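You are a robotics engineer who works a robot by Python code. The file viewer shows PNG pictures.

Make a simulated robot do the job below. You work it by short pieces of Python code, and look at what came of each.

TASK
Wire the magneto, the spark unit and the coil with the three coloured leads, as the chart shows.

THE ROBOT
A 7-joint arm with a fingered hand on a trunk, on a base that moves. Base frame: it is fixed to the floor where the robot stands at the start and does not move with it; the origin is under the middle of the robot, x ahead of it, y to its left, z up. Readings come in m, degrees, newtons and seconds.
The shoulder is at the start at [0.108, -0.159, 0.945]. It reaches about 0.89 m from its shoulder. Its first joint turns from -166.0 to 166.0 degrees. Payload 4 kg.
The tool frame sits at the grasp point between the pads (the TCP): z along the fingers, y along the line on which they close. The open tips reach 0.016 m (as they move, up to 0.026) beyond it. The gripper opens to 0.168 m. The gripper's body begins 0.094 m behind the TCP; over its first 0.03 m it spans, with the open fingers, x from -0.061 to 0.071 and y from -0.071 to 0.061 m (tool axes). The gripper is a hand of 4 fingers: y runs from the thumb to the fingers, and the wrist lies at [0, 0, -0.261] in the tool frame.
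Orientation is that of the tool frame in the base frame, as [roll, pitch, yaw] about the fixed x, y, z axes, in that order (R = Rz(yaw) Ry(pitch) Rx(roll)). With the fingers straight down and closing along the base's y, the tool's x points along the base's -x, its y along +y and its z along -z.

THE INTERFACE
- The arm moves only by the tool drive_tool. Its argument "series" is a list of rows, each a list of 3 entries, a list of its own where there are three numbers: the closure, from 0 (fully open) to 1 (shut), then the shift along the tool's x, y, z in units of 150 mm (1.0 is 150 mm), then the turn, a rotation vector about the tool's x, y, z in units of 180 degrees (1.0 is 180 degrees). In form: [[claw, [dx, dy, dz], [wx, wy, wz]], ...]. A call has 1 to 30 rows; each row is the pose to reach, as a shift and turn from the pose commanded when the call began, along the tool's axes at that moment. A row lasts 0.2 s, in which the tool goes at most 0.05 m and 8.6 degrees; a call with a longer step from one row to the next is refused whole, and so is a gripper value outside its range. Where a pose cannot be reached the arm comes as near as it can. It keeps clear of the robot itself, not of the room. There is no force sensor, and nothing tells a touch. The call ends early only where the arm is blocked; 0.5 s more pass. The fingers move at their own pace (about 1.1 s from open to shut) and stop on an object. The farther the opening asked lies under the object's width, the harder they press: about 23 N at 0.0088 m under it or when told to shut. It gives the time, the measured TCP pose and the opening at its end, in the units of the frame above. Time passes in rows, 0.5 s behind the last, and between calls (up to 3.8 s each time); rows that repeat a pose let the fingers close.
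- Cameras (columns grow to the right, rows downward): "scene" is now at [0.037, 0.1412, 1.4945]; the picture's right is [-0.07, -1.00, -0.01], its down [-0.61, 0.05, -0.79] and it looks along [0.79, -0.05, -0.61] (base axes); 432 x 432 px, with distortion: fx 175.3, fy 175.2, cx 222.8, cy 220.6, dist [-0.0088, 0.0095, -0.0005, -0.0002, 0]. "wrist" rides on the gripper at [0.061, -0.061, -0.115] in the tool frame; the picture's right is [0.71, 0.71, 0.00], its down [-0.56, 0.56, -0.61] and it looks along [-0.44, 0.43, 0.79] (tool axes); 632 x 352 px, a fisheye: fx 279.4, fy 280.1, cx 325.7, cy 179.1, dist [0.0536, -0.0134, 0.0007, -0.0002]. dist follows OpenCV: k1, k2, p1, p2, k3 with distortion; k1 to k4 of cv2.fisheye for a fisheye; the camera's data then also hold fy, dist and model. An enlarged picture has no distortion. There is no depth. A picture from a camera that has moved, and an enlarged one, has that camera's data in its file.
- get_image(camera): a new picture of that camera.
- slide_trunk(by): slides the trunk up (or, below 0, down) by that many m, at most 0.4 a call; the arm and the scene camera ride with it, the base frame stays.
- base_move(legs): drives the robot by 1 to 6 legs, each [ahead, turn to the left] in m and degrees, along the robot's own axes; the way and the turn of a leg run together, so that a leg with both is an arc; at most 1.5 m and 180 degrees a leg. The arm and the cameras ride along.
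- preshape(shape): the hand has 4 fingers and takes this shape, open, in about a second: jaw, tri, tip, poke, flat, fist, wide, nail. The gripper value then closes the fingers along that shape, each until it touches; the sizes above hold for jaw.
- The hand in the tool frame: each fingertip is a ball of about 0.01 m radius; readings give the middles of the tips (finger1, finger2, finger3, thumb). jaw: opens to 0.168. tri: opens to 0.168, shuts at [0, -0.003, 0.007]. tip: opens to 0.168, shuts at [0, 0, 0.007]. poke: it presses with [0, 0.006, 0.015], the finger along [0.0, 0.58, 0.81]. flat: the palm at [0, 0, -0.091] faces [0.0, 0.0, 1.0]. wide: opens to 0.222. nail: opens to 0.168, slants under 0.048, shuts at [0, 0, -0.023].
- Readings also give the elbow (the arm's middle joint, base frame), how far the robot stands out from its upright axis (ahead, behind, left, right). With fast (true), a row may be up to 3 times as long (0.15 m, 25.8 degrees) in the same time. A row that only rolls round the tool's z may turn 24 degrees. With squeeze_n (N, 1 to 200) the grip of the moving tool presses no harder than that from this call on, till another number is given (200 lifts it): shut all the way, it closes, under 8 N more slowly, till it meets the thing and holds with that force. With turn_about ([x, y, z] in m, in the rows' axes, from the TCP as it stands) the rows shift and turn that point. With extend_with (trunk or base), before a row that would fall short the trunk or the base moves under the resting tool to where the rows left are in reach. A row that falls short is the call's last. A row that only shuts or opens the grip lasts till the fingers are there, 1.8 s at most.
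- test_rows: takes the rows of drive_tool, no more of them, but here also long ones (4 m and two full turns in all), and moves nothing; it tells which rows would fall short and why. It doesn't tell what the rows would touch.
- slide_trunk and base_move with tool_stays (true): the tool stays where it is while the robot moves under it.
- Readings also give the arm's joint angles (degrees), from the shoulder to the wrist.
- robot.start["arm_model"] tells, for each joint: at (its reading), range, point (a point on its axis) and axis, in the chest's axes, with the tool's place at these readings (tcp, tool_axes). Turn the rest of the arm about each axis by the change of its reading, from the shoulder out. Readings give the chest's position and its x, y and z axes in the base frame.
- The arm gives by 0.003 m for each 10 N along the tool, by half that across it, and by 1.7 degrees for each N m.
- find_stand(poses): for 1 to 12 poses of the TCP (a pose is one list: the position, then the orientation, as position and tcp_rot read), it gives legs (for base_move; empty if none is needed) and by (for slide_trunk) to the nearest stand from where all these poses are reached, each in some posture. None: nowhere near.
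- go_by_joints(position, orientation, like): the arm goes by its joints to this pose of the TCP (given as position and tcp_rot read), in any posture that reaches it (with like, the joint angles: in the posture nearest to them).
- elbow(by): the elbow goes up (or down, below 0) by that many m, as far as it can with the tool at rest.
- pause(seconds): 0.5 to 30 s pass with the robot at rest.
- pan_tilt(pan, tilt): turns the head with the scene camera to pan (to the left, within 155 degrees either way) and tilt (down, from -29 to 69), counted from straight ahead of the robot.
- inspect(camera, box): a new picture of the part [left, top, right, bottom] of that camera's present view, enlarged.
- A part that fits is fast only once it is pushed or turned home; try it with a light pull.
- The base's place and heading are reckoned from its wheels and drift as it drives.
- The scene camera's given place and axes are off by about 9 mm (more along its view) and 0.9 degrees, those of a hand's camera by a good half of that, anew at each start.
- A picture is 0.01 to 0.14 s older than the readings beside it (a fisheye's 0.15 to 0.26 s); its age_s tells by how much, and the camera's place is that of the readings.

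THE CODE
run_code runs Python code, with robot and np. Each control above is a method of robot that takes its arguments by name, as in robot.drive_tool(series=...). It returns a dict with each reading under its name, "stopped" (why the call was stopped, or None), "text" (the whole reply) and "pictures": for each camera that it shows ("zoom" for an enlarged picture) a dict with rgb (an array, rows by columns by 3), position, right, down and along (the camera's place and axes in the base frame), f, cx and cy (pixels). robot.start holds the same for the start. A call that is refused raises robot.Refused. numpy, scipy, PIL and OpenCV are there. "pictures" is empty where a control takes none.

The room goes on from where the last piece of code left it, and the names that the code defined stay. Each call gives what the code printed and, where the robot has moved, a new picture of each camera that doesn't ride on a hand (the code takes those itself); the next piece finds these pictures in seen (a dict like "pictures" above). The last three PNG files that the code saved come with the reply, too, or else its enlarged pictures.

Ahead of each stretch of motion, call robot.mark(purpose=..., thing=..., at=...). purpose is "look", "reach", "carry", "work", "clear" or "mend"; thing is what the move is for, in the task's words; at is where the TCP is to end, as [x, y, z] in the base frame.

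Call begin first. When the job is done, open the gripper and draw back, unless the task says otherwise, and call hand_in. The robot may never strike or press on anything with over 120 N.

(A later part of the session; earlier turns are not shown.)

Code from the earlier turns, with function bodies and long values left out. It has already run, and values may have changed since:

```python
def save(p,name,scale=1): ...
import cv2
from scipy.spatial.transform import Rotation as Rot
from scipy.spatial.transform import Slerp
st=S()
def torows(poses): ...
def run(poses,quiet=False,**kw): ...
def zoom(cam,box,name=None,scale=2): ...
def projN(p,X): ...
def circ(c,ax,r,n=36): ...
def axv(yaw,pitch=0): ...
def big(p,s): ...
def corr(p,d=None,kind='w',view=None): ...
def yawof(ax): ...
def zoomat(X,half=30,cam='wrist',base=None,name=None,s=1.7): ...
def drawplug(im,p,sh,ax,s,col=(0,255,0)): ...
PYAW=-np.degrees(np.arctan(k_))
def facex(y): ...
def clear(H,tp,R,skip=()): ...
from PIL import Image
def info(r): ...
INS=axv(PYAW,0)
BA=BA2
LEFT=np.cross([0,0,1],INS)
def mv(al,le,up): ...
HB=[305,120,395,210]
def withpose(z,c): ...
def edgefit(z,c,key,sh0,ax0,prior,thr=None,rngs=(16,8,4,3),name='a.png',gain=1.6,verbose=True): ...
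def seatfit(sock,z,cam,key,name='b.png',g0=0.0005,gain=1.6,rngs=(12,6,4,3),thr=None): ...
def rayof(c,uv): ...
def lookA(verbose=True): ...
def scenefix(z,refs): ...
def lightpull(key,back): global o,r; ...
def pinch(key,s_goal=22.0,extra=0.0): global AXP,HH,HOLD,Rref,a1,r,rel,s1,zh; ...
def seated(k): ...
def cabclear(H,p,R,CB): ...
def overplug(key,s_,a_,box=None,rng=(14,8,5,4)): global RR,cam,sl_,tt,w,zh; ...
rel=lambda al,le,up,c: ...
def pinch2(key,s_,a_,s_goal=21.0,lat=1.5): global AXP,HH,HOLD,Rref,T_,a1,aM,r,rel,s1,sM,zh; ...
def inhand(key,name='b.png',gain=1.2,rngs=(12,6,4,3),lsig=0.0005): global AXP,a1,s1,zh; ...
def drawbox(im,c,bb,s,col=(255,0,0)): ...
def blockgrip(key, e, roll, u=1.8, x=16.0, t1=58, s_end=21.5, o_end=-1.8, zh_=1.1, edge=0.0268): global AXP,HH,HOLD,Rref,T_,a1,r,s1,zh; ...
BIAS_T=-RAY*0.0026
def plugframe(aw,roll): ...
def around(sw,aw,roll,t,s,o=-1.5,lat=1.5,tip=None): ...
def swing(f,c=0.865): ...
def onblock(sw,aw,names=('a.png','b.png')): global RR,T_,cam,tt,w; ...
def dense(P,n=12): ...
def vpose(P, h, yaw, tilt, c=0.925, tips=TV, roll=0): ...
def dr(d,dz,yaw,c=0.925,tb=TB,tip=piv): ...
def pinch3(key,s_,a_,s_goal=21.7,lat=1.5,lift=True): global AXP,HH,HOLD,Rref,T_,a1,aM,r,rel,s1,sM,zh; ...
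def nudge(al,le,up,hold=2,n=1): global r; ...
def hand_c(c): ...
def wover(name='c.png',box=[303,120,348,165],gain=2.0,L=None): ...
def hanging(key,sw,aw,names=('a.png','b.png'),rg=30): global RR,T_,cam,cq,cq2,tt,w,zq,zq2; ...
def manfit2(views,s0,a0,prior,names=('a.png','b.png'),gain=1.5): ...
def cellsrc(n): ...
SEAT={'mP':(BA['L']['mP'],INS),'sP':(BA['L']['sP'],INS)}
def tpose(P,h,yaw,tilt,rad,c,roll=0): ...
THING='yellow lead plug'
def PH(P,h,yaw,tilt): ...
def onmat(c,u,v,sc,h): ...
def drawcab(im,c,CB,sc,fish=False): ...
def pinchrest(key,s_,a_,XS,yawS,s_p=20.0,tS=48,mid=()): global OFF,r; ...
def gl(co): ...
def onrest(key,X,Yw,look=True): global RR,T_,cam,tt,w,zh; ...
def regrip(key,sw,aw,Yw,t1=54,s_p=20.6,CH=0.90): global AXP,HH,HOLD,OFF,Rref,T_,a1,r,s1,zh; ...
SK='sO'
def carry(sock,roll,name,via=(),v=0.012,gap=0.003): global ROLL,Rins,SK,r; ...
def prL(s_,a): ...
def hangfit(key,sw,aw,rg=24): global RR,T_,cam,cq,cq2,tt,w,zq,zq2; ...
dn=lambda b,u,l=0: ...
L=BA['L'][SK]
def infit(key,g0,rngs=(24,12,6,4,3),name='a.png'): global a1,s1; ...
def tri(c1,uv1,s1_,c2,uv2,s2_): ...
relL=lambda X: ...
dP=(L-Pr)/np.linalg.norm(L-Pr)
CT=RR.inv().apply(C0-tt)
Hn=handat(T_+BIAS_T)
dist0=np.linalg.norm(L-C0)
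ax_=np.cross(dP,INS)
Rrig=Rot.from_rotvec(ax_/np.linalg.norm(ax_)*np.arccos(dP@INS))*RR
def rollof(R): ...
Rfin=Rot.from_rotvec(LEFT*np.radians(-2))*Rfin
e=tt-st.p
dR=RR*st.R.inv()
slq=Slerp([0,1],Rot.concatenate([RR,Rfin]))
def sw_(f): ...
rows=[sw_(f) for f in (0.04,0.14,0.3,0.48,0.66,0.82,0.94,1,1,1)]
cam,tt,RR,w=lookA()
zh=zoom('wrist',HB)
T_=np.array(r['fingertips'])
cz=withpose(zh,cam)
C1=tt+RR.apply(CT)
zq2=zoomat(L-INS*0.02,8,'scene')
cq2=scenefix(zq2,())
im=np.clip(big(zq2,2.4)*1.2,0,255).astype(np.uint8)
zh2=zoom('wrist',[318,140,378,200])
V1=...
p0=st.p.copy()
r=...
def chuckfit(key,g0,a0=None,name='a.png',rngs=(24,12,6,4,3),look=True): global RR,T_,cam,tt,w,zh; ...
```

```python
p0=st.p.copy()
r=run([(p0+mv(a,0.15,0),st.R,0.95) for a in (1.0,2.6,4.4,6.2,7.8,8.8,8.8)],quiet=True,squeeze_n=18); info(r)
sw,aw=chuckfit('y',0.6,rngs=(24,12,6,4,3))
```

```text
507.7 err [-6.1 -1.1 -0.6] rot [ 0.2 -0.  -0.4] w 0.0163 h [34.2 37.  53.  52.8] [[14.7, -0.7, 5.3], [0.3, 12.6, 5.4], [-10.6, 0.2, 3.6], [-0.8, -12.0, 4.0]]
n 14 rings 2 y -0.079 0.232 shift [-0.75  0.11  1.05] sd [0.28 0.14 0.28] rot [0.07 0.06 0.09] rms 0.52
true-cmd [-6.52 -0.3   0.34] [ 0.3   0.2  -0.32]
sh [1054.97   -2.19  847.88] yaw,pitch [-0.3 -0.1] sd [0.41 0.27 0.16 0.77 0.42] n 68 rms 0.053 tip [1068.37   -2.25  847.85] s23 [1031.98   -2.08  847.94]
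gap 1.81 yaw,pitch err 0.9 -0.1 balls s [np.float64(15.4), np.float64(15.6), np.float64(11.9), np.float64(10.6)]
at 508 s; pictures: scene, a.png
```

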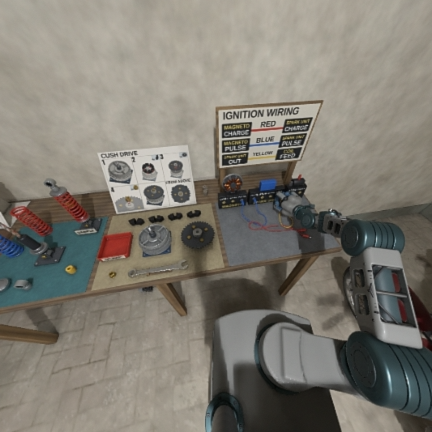

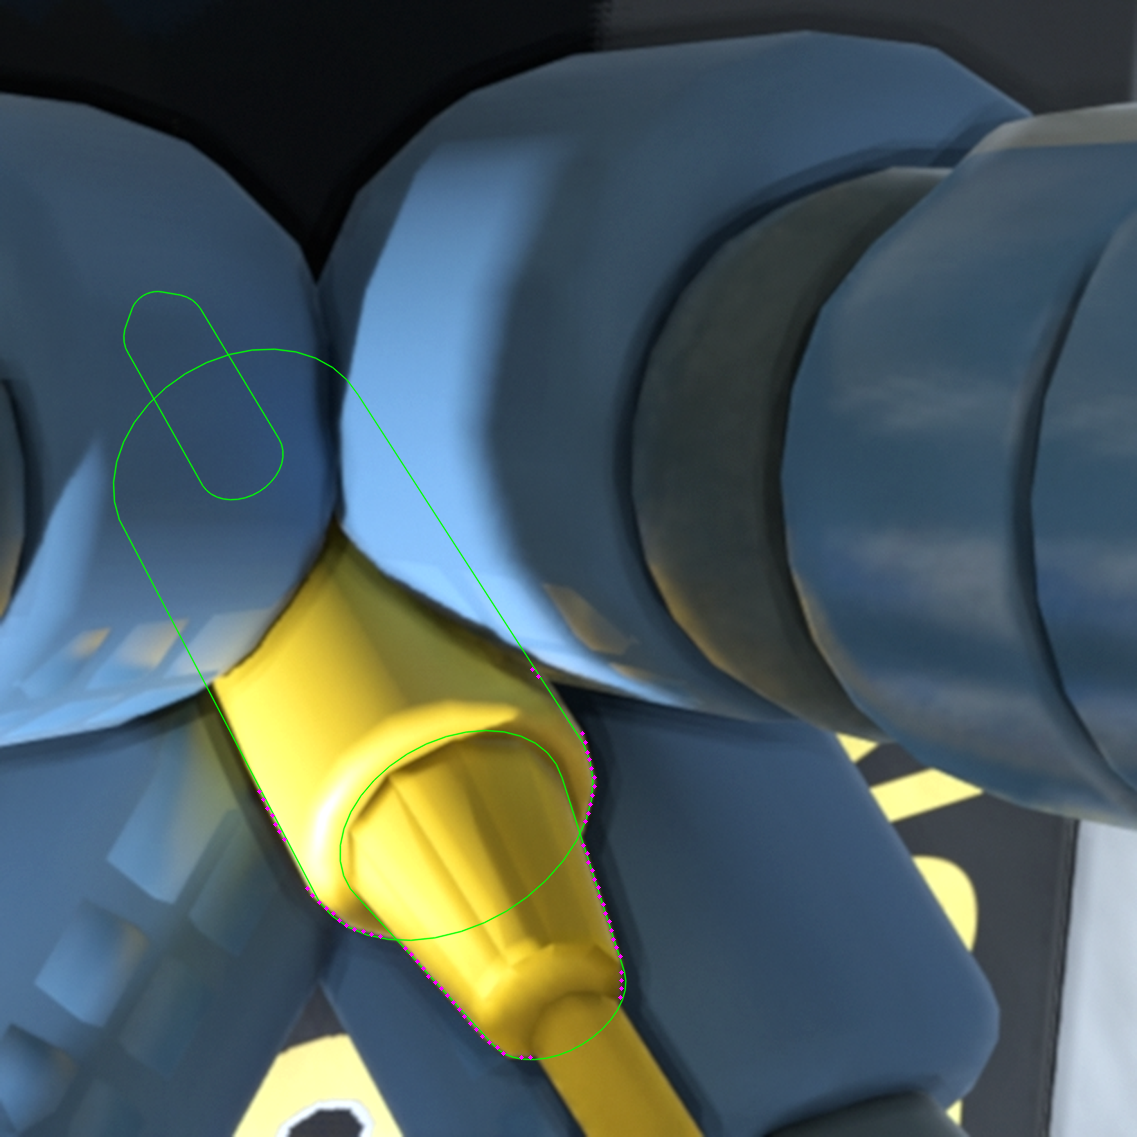

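```python
p0=st.p.copy()
r=run([(p0+mv(a,0.1,0),st.R,0.95) for a in (1.0,2.2,3.2,3.2)],quiet=True,squeeze_n=22); info(r)
sw,aw=chuckfit('y',0.8,rngs=(16,10,6,4,3)); print('L from face',(L[0]-facex(L[1]))*1e3)
zq2=zoomat(L-INS*0.02,8,'scene'); cq2=scenefix(zq2,()); im=np.clip(big(zq2,2.4)*1.3,0,255).astype(np.uint8); drawplug(im,cq2,L,INS,2.4); Image.fromarray(im).save('b.png')
```

```text
508.6 err [-9.  -1.4 -0.4] rot [ 0.4  0.2 -0.5] w 0.016 h [34.4 37.2 53.2 53. ] [[14.7, -0.7, 5.3], [0.3, 12.6, 5.4], [-10.6, 0.2, 3.6], [-0.8, -12.0, 4.0]]
n 14 rings 2 y -0.079 0.232 shift [-0.79  0.26  1.01] sd [0.29 0.14 0.28] rot [0.05 0.04 0.07] rms 0.52
true-cmd [-9.4  -0.57  0.48] [ 0.32  0.23 -0.42]
sh [1055.55   -2.1   847.91] yaw,pitch [-0.8  0. ] sd [0.43 0.28 0.17 0.9  0.44] n 65 rms 0.056 tip [1068.95   -2.29  847.92] s23 [1032.55   -1.78  847.89]
gap 1.23 yaw,pitch err 0.3 0.0 balls s [np.float64(15.6), np.float64(15.9), np.float64(12.2), np.float64(10.7)]
L from face -0.01087232993768339
at 509 s; pictures: scene, a.png, b.png
```

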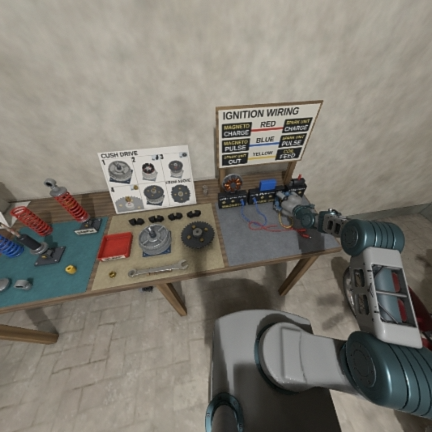

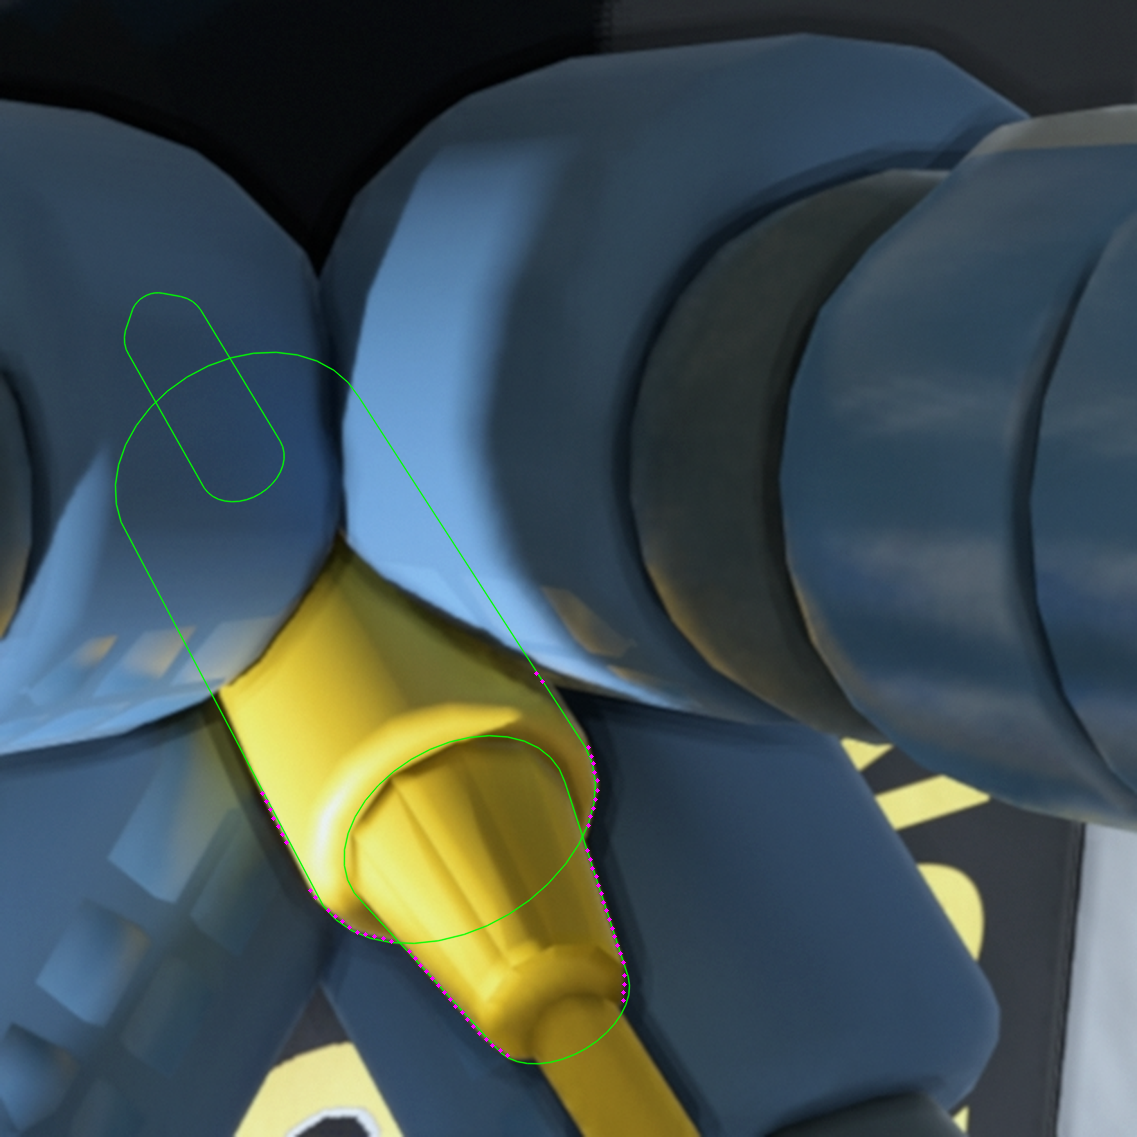

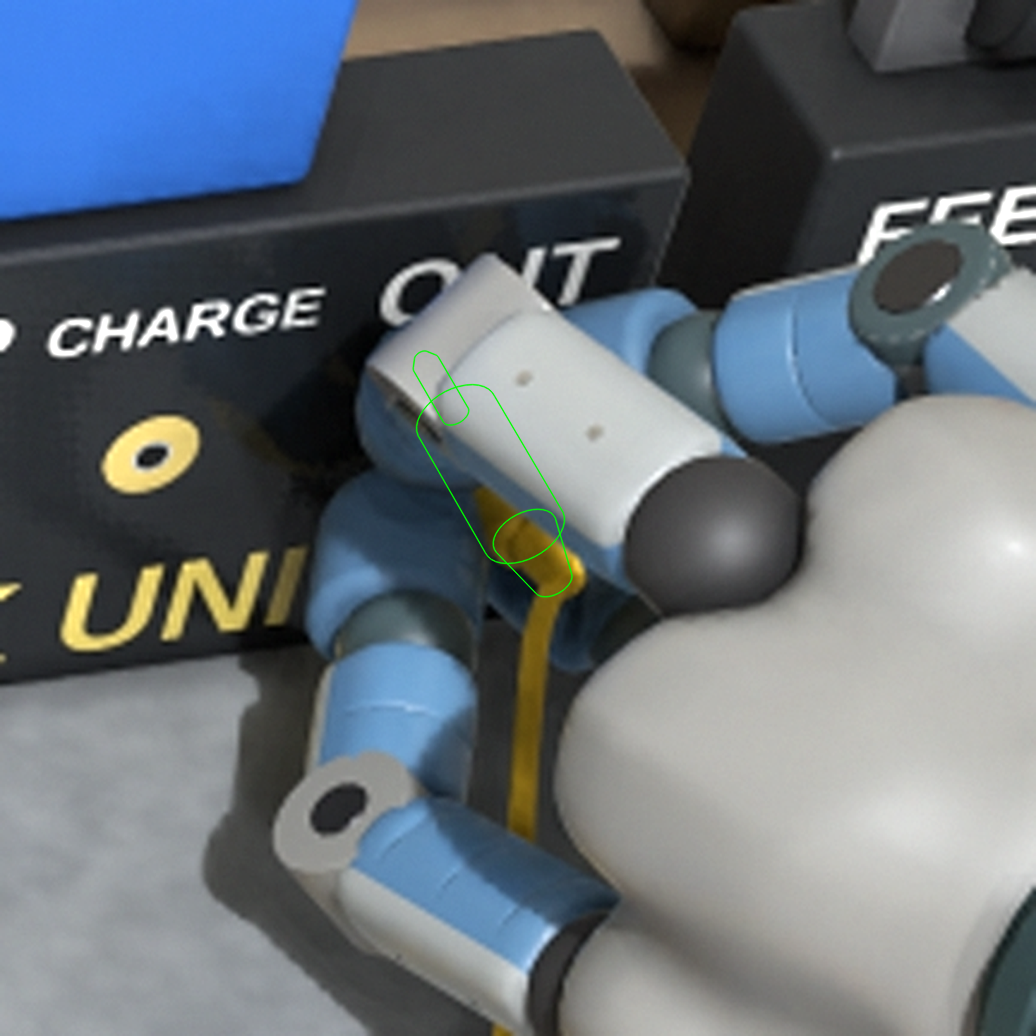

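```python
p0=st.p.copy(); back=11.3
robot.mark(purpose='work',thing=THING+', light pull at spark unit OUT',at=list(p0+mv(-back,0,0)))
r=run([(p0+mv(-back*f,0,-0.3*f),st.R,st.c) for f in (0.2,0.5,0.8,0.95,1,1)],quiet=True); info(r)
sw,aw=chuckfit('y',1.2,rngs=(16,10,6,4,3),name='c.png')
robot.mark(purpose='clear',thing=THING+' in spark unit OUT',at=list(st.p+mv(-2,0,0)))
p0=st.p.copy(); r=run([(p0+mv(0.8,0,0),st.R,0.87),(p0+mv(-1,0,0),st.R,0.83),(p0+mv(-2.5,0,0),st.R,0.83)],quiet=True,squeeze_n=200); info(r); HOLD=None
cam,tt,RR,w=lookA(); zh=zoom('wrist',HB); seatfit(SK,zh,cam,'y',name='a.png',g0=0.0008,gain=1.3,rngs=(16,8,4,3)); zq=zoom('wrist',[305,125,350,170],'b.png',1.8)
```

```text
510.3 err [ 1.6 -2.1  0.4] rot [ 0.2 -0.2 -0.2] w 0.0157 h [35.  37.7 54.  53.6] [[14.7, -0.7, 5.3], [0.3, 12.6, 5.4], [-11.2, 0.3, 4.0], [-0.8, -12.0, 4.0]]
n 13 rings 1 y -0.079 0.232 shift [-0.84  0.34  0.97] sd [0.3  0.15 0.28] rot [0.07 0.06 0.03] rms 0.41
true-cmd [ 1.05 -0.03  0.56] [ 0.23  0.03 -0.31]
sh [1054.68   -2.19  847.87] yaw,pitch [-0.7 -0.4] sd [0.38 0.26 0.16 0.7  0.37] n 74 rms 0.054 tip [1068.08   -2.35  847.77] s23 [1031.69   -1.91  848.05]
gap 2.1 yaw,pitch err 0.4 -0.4 balls s [np.float64(15.5), np.float64(15.8), np.float64(11.8), np.float64(10.8)]
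511.9 err [-1.8 -0.1 -1.2] rot [ 0.3  0.1 -0.3] w 0.0317 h [26.4 29.9 59.3 59.7] [[23.2, 0.2, 5.5], [-0.1, 23.4, 5.7], [-22.4, 0.9, 7.0], [-0.2, -26.8, 5.7]]
n 19 rings 2 y -0.079 0.232 shift [-0.24  0.48  0.69] sd [0.28 0.14 0.28] rot [ 0.04  0.02 -0.01] rms 0.59
true-cmd [-1.46 -0.14 -0.4 ] [ 0.28  0.28 -0.32]
shoulder along,left,up [-3.09 -0.62 -0.12] yaw,pitch 0.9 0.1
at 512 s; pictures: scene, c.png, a.png, b.png
```

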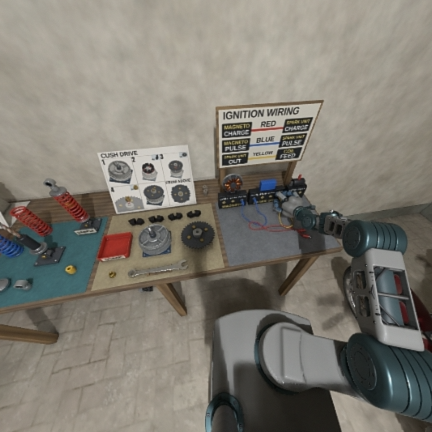

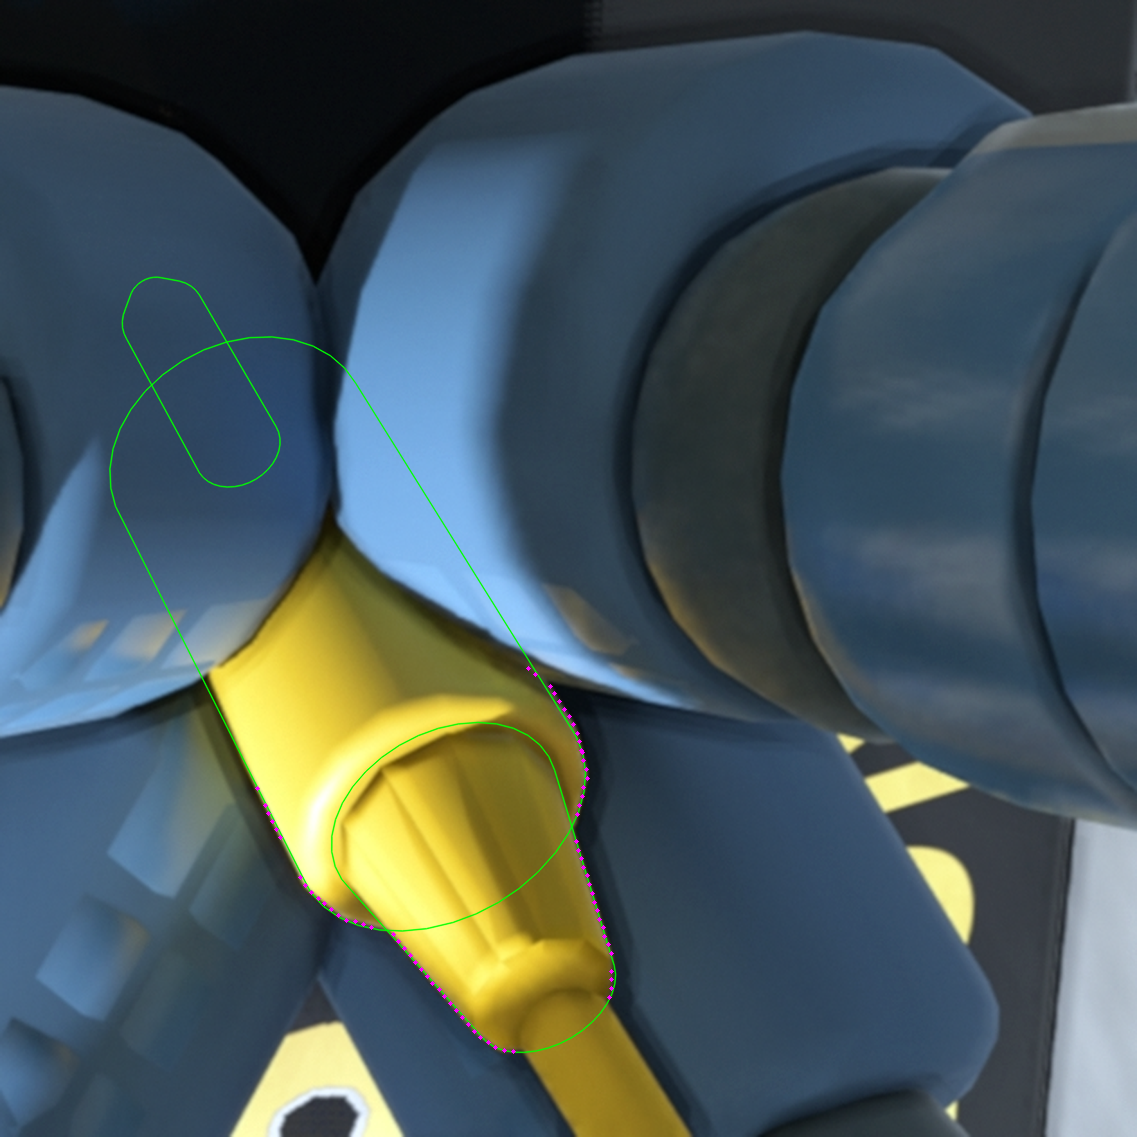

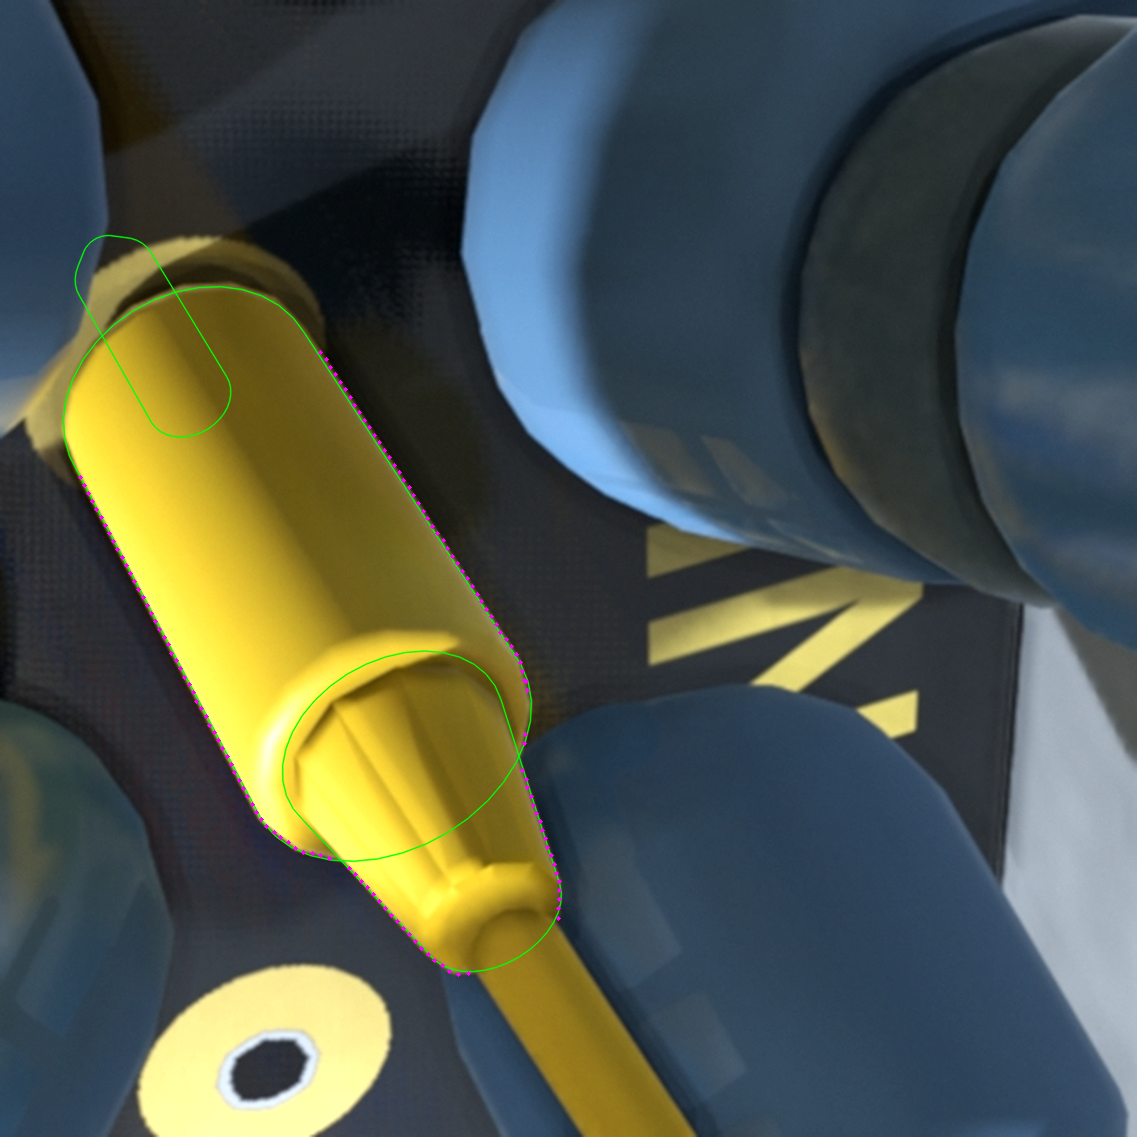

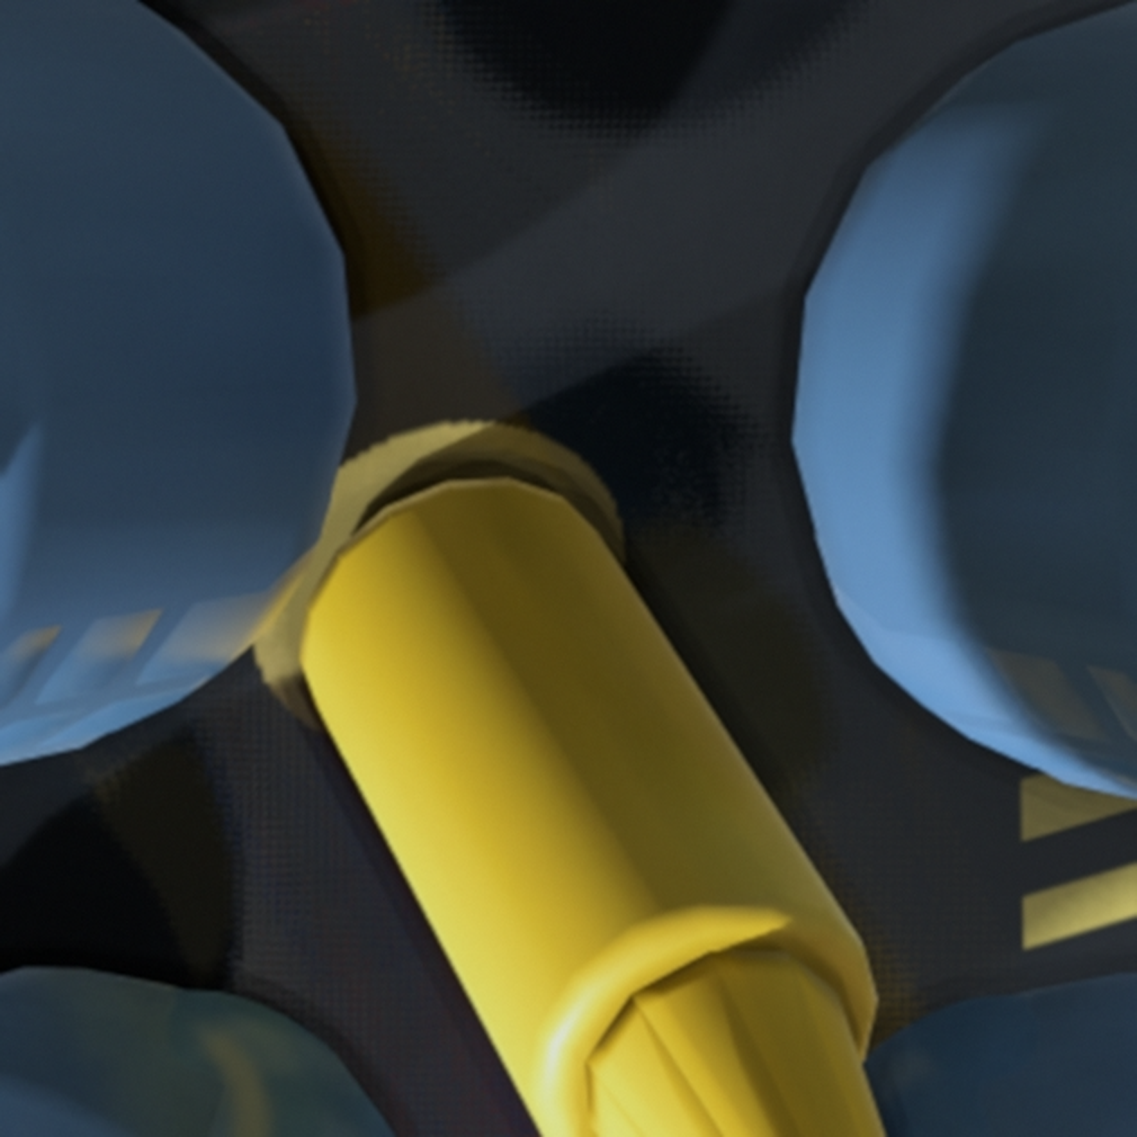

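```python
p0=st.p.copy(); robot.mark(purpose='work',thing='yellow lead plug into spark unit OUT',at=list(p0+mv(10,0,1)))
r=run([(p0+mv(0,0,1.0),st.R,0.87),(p0+mv(0,0,0.9),st.R,0.95)]+[(p0+mv(a,0.1,0.6),st.R,0.95) for a in (1.5,3.5,5.8,8,9.6,10.4,10.4)],quiet=True,squeeze_n=18); info(r)
sw,aw=chuckfit('y',0.3,rngs=(20,10,6,4,3))
```

```text
514.4 err [-7.4 -0.1 -0.5] rot [ 0.3  0.3 -0.2] w 0.0236 h [35.8 37.6 54.  54. ] [[13.8, -0.3, 3.0], [0.1, 13.8, 3.2], [-10.9, 0.0, 2.6], [-0.3, -13.2, 2.4]]
n 14 rings 2 y -0.079 0.232 shift [-1.16  0.9   1.38] sd [0.29 0.14 0.29] rot [0.03 0.02 0.  ] rms 0.52
true-cmd [-7.29 -0.16 -0.77] [ 0.33  0.3  -0.25]
sh [1056.79   -2.14  847.79] yaw,pitch [-0.7 -1.1] sd [0.4  0.27 0.18 0.73 0.39] n 56 rms 0.039 tip [1070.19   -2.31  847.53] s23 [1033.8    -1.85  848.23]
gap -0.01 yaw,pitch err 0.4 -1.1 balls s [np.float64(20.0), np.float64(20.7), np.float64(15.7), np.float64(14.7)]
at 514 s; pictures: scene, a.png
```

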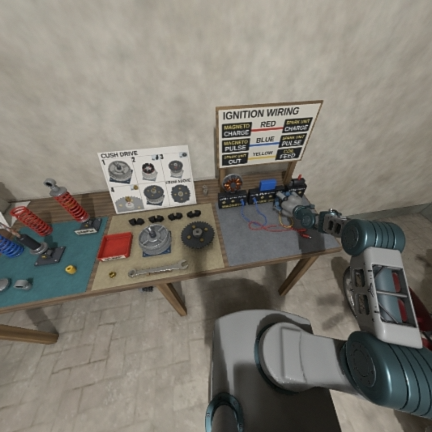

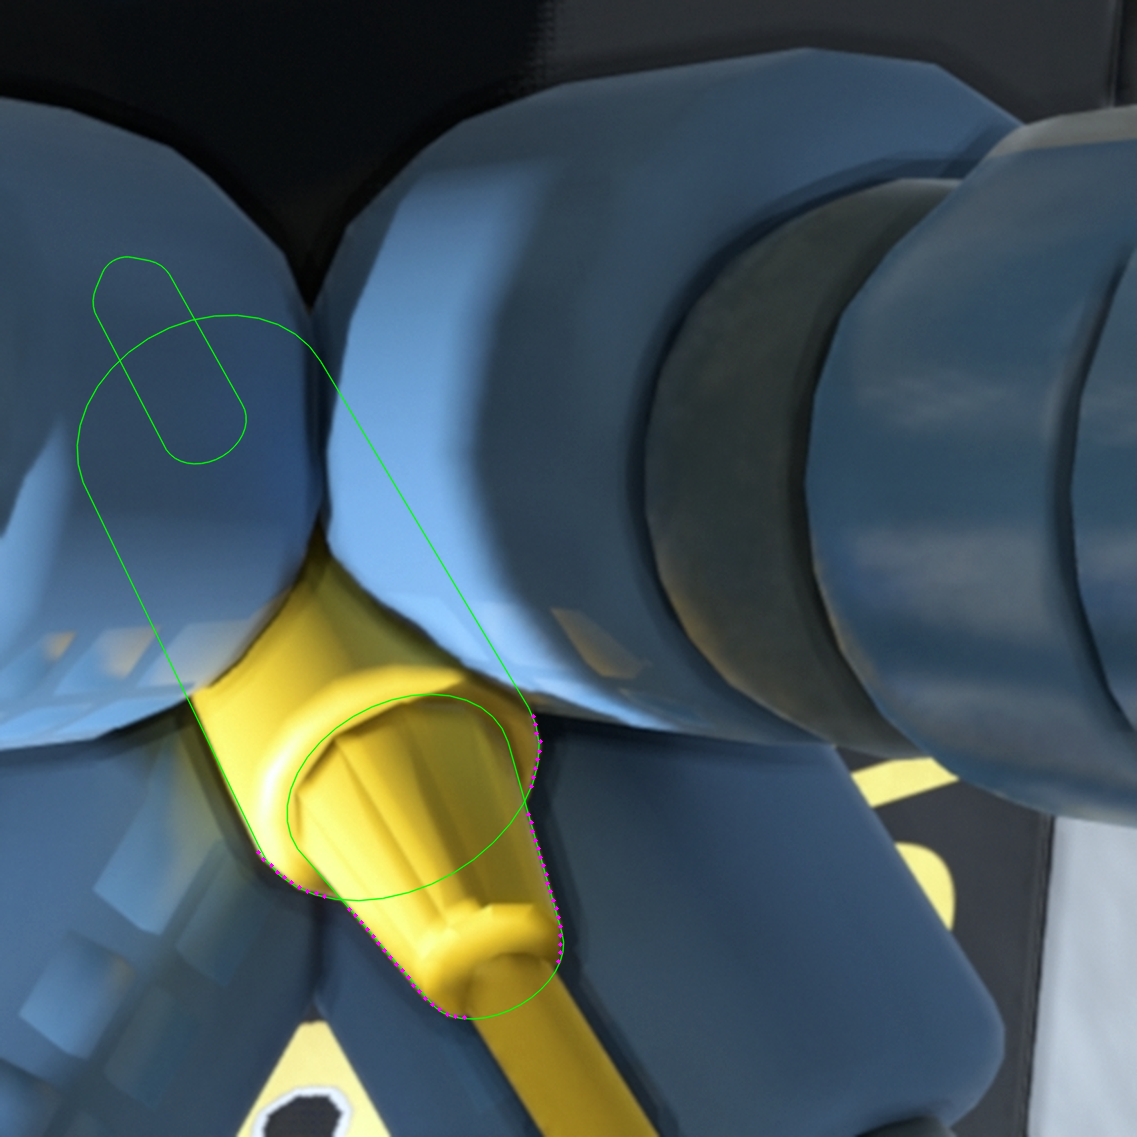

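```python
p0=st.p.copy(); back=9.3
robot.mark(purpose='work',thing=THING+', light pull at spark unit OUT',at=list(p0+mv(-back,0,0)))
r=run([(p0+mv(-back*f,0,0),st.R,st.c) for f in (0.25,0.6,0.9,1,1)],quiet=True); info(r)
sw,aw=chuckfit('y',0.3,rngs=(16,10,6,4,3),name='c.png')
p0=st.p.copy(); robot.mark(purpose='clear',thing=THING+' in spark unit OUT',at=list(p0+mv(-14,0,0)))
r=run([(p0+mv(1.0,0,0),st.R,0.87),(p0+mv(0,0,0),st.R,0.82),(p0+mv(-4,0,0.3),st.R,0.82),(p0+mv(-10,0,0.8),st.R,0.82),(p0+mv(-14,0,1.5),st.R,0.82)],quiet=True,squeeze_n=200); info(r); HOLD=None
cam,tt,RR,w=lookA(); zh=zoom('wrist',[295,105,385,195]); seatfit(SK,zh,cam,'y',name='a.png',g0=0.0003,gain=1.3,rngs=(12,8,4,3)); save(w,'b.png',2)
```

```text
515.9 err [ 0.7  0.3 -0.4] rot [ 0.2 -0.  -0.3] w 0.0234 h [34.3 37.7 54.2 54.2] [[14.6, 0.6, 4.5], [0.1, 13.8, 3.2], [-10.9, 0.0, 2.6], [-0.3, -13.2, 2.4]]
n 13 rings 1 y -0.079 0.232 shift [-1.1   0.49 -0.21] sd [0.31 0.15 0.29] rot [ 0.08  0.07 -0.01] rms 0.47
true-cmd [ 1.08  0.19 -0.55] [ 0.23  0.06 -0.25]
sh [1056.56   -2.1   847.86] yaw,pitch [-1.1 -1.6] sd [0.39 0.27 0.17 0.71 0.36] n 59 rms 0.04 tip [1069.95   -2.37  847.48] s23 [1033.57   -1.65  848.51]
gap 0.22 yaw,pitch err -0.0 -1.6 balls s [np.float64(19.5), np.float64(21.4), np.float64(16.6), np.float64(15.5)]
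518.0 err [-0.5 -1.5  1. ] rot [ 0.2  0.2 -0.1] w 0.0313 h [29.8 34.1 64.8 61.7] [[24.1, 0.5, 5.8], [-0.7, 24.4, 5.7], [-23.0, 0.1, 6.2], [-0.3, -23.0, 6.0]]
n 15 rings 2 y -0.079 0.232 shift [-0.12  1.63  1.74] sd [0.29 0.15 0.31] rot [ 0.03  0.08 -0.07] rms 0.62
true-cmd [-1.2   0.32  0.86] [ 0.24  0.25 -0.34]
shoulder along,left,up [-1.02 -0.38 -0.15] yaw,pitch 0.3 -1.0
at 518 s; pictures: scene, c.png, a.png, b.png
```

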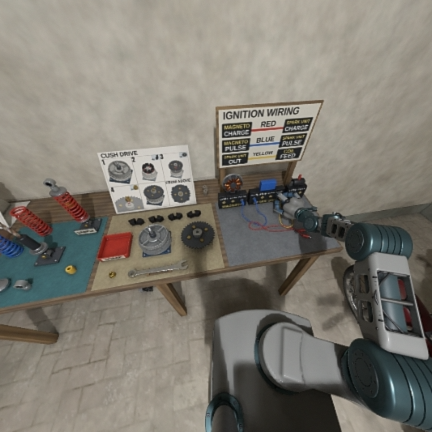

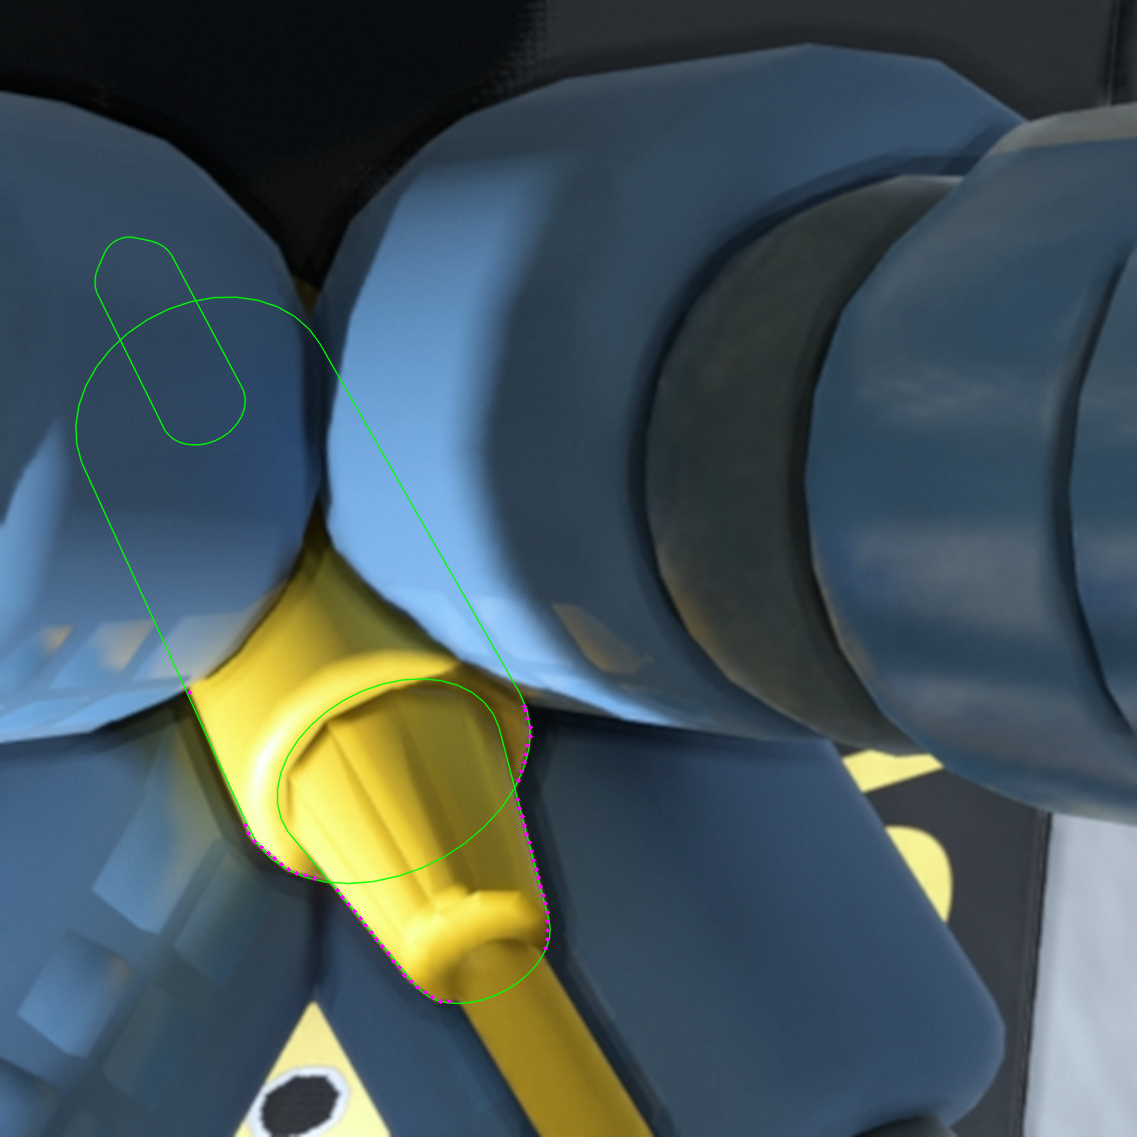

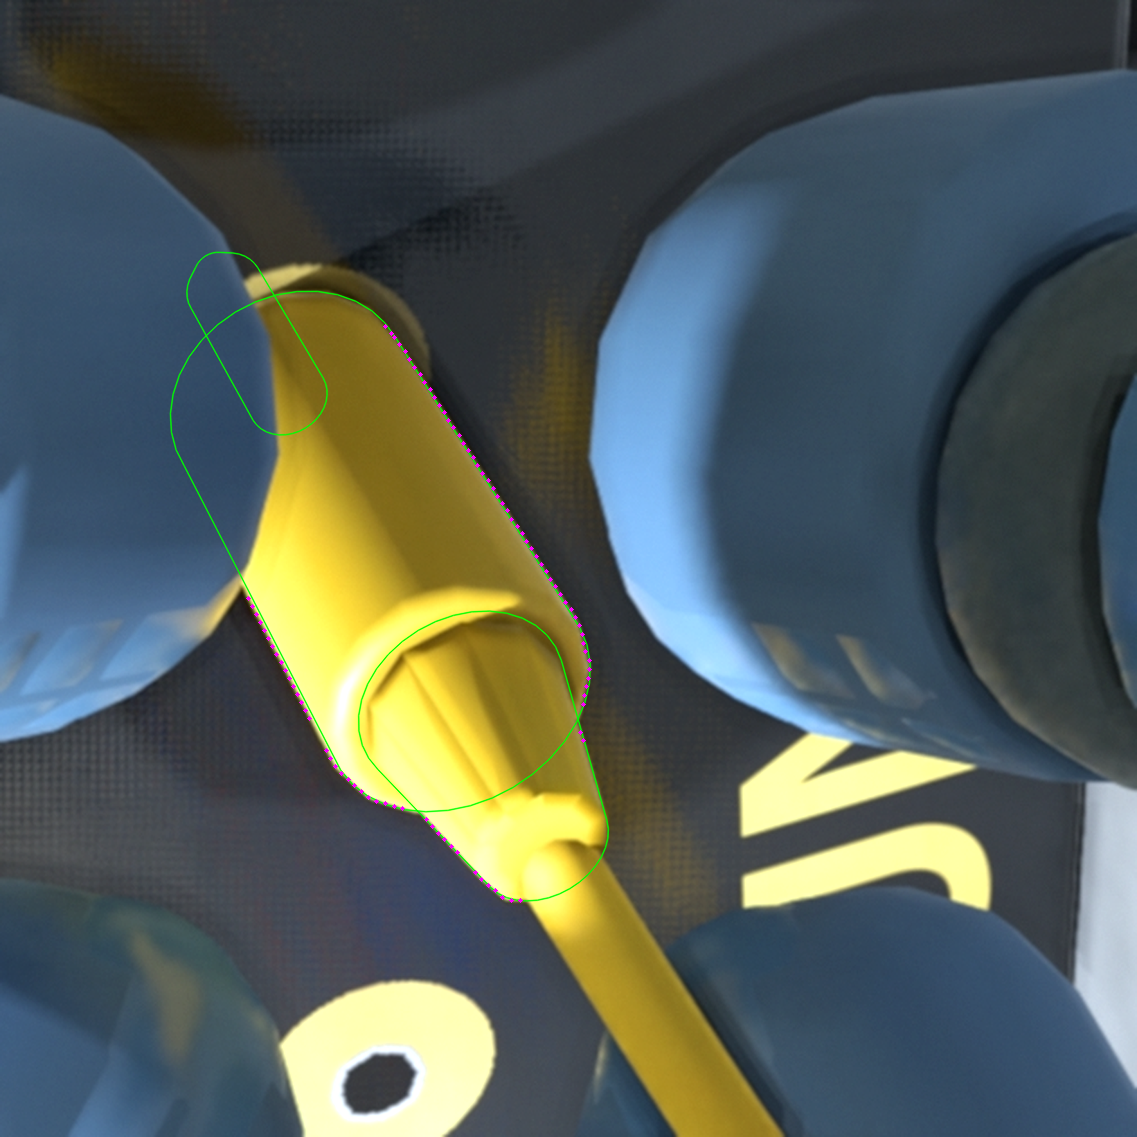

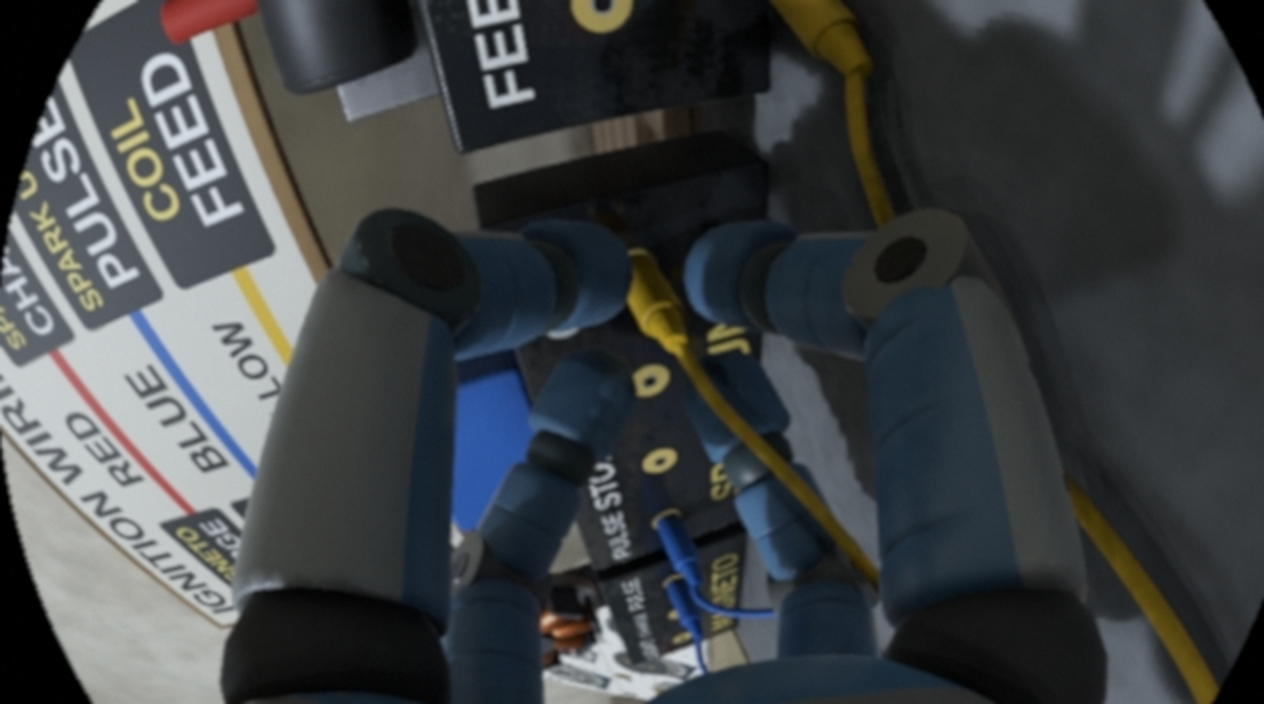

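```python
def gapview(sock,name='a.png',half=14,gain=2.2):
    L=BA['L'][sock]; z=zoomat(L,half,'wrist',w); c=withpose(z,cam); u,v=projN(c,L[None])[0]; hw=int(0.011*c['f']/np.linalg.norm(L-c['position'])); x0,y0=int(u-hw),int(v-hw); s=700/(2*hw)
    A=np.clip(np.array(Image.fromarray(z['rgb']).crop((x0,y0,x0+2*hw,y0+2*hw)).resize((700,700),Image.BICUBIC)).astype(float)*gain,0,255).astype(np.uint8); B=A.copy(); c2=dict(c); c2['cx']-=x0; c2['cy']-=y0
    for X,rad,col in ((L,0.0072,(255,0,0)),(L-INS*0.00026,0.00588,(0,255,0)),(L-INS*0.00176,0.00588,(0,255,255))):
        uv=(projN(c2,circ(X,INS,rad))+.5)*s-.5; cv2.polylines(B,[(uv*16).astype(np.int32)],True,col,1,cv2.LINE_AA,4)
    Image.fromarray(np.hstack([A,B])).save(name)
gapview('sO')
SEAT['sO']=(BA['L']['sO'],INS)
zc=zoom('scene',[245,180,315,250],'b.png',2.9); c_=corr(zc,kind='s',view='s8')
zq=zoom('wrist',[365,0,475,110]); cq=withpose(zq,cam); save(zq,'c.png',1.6)
```

```text
at 518 s; pictures: a.png, b.png, c.png
```

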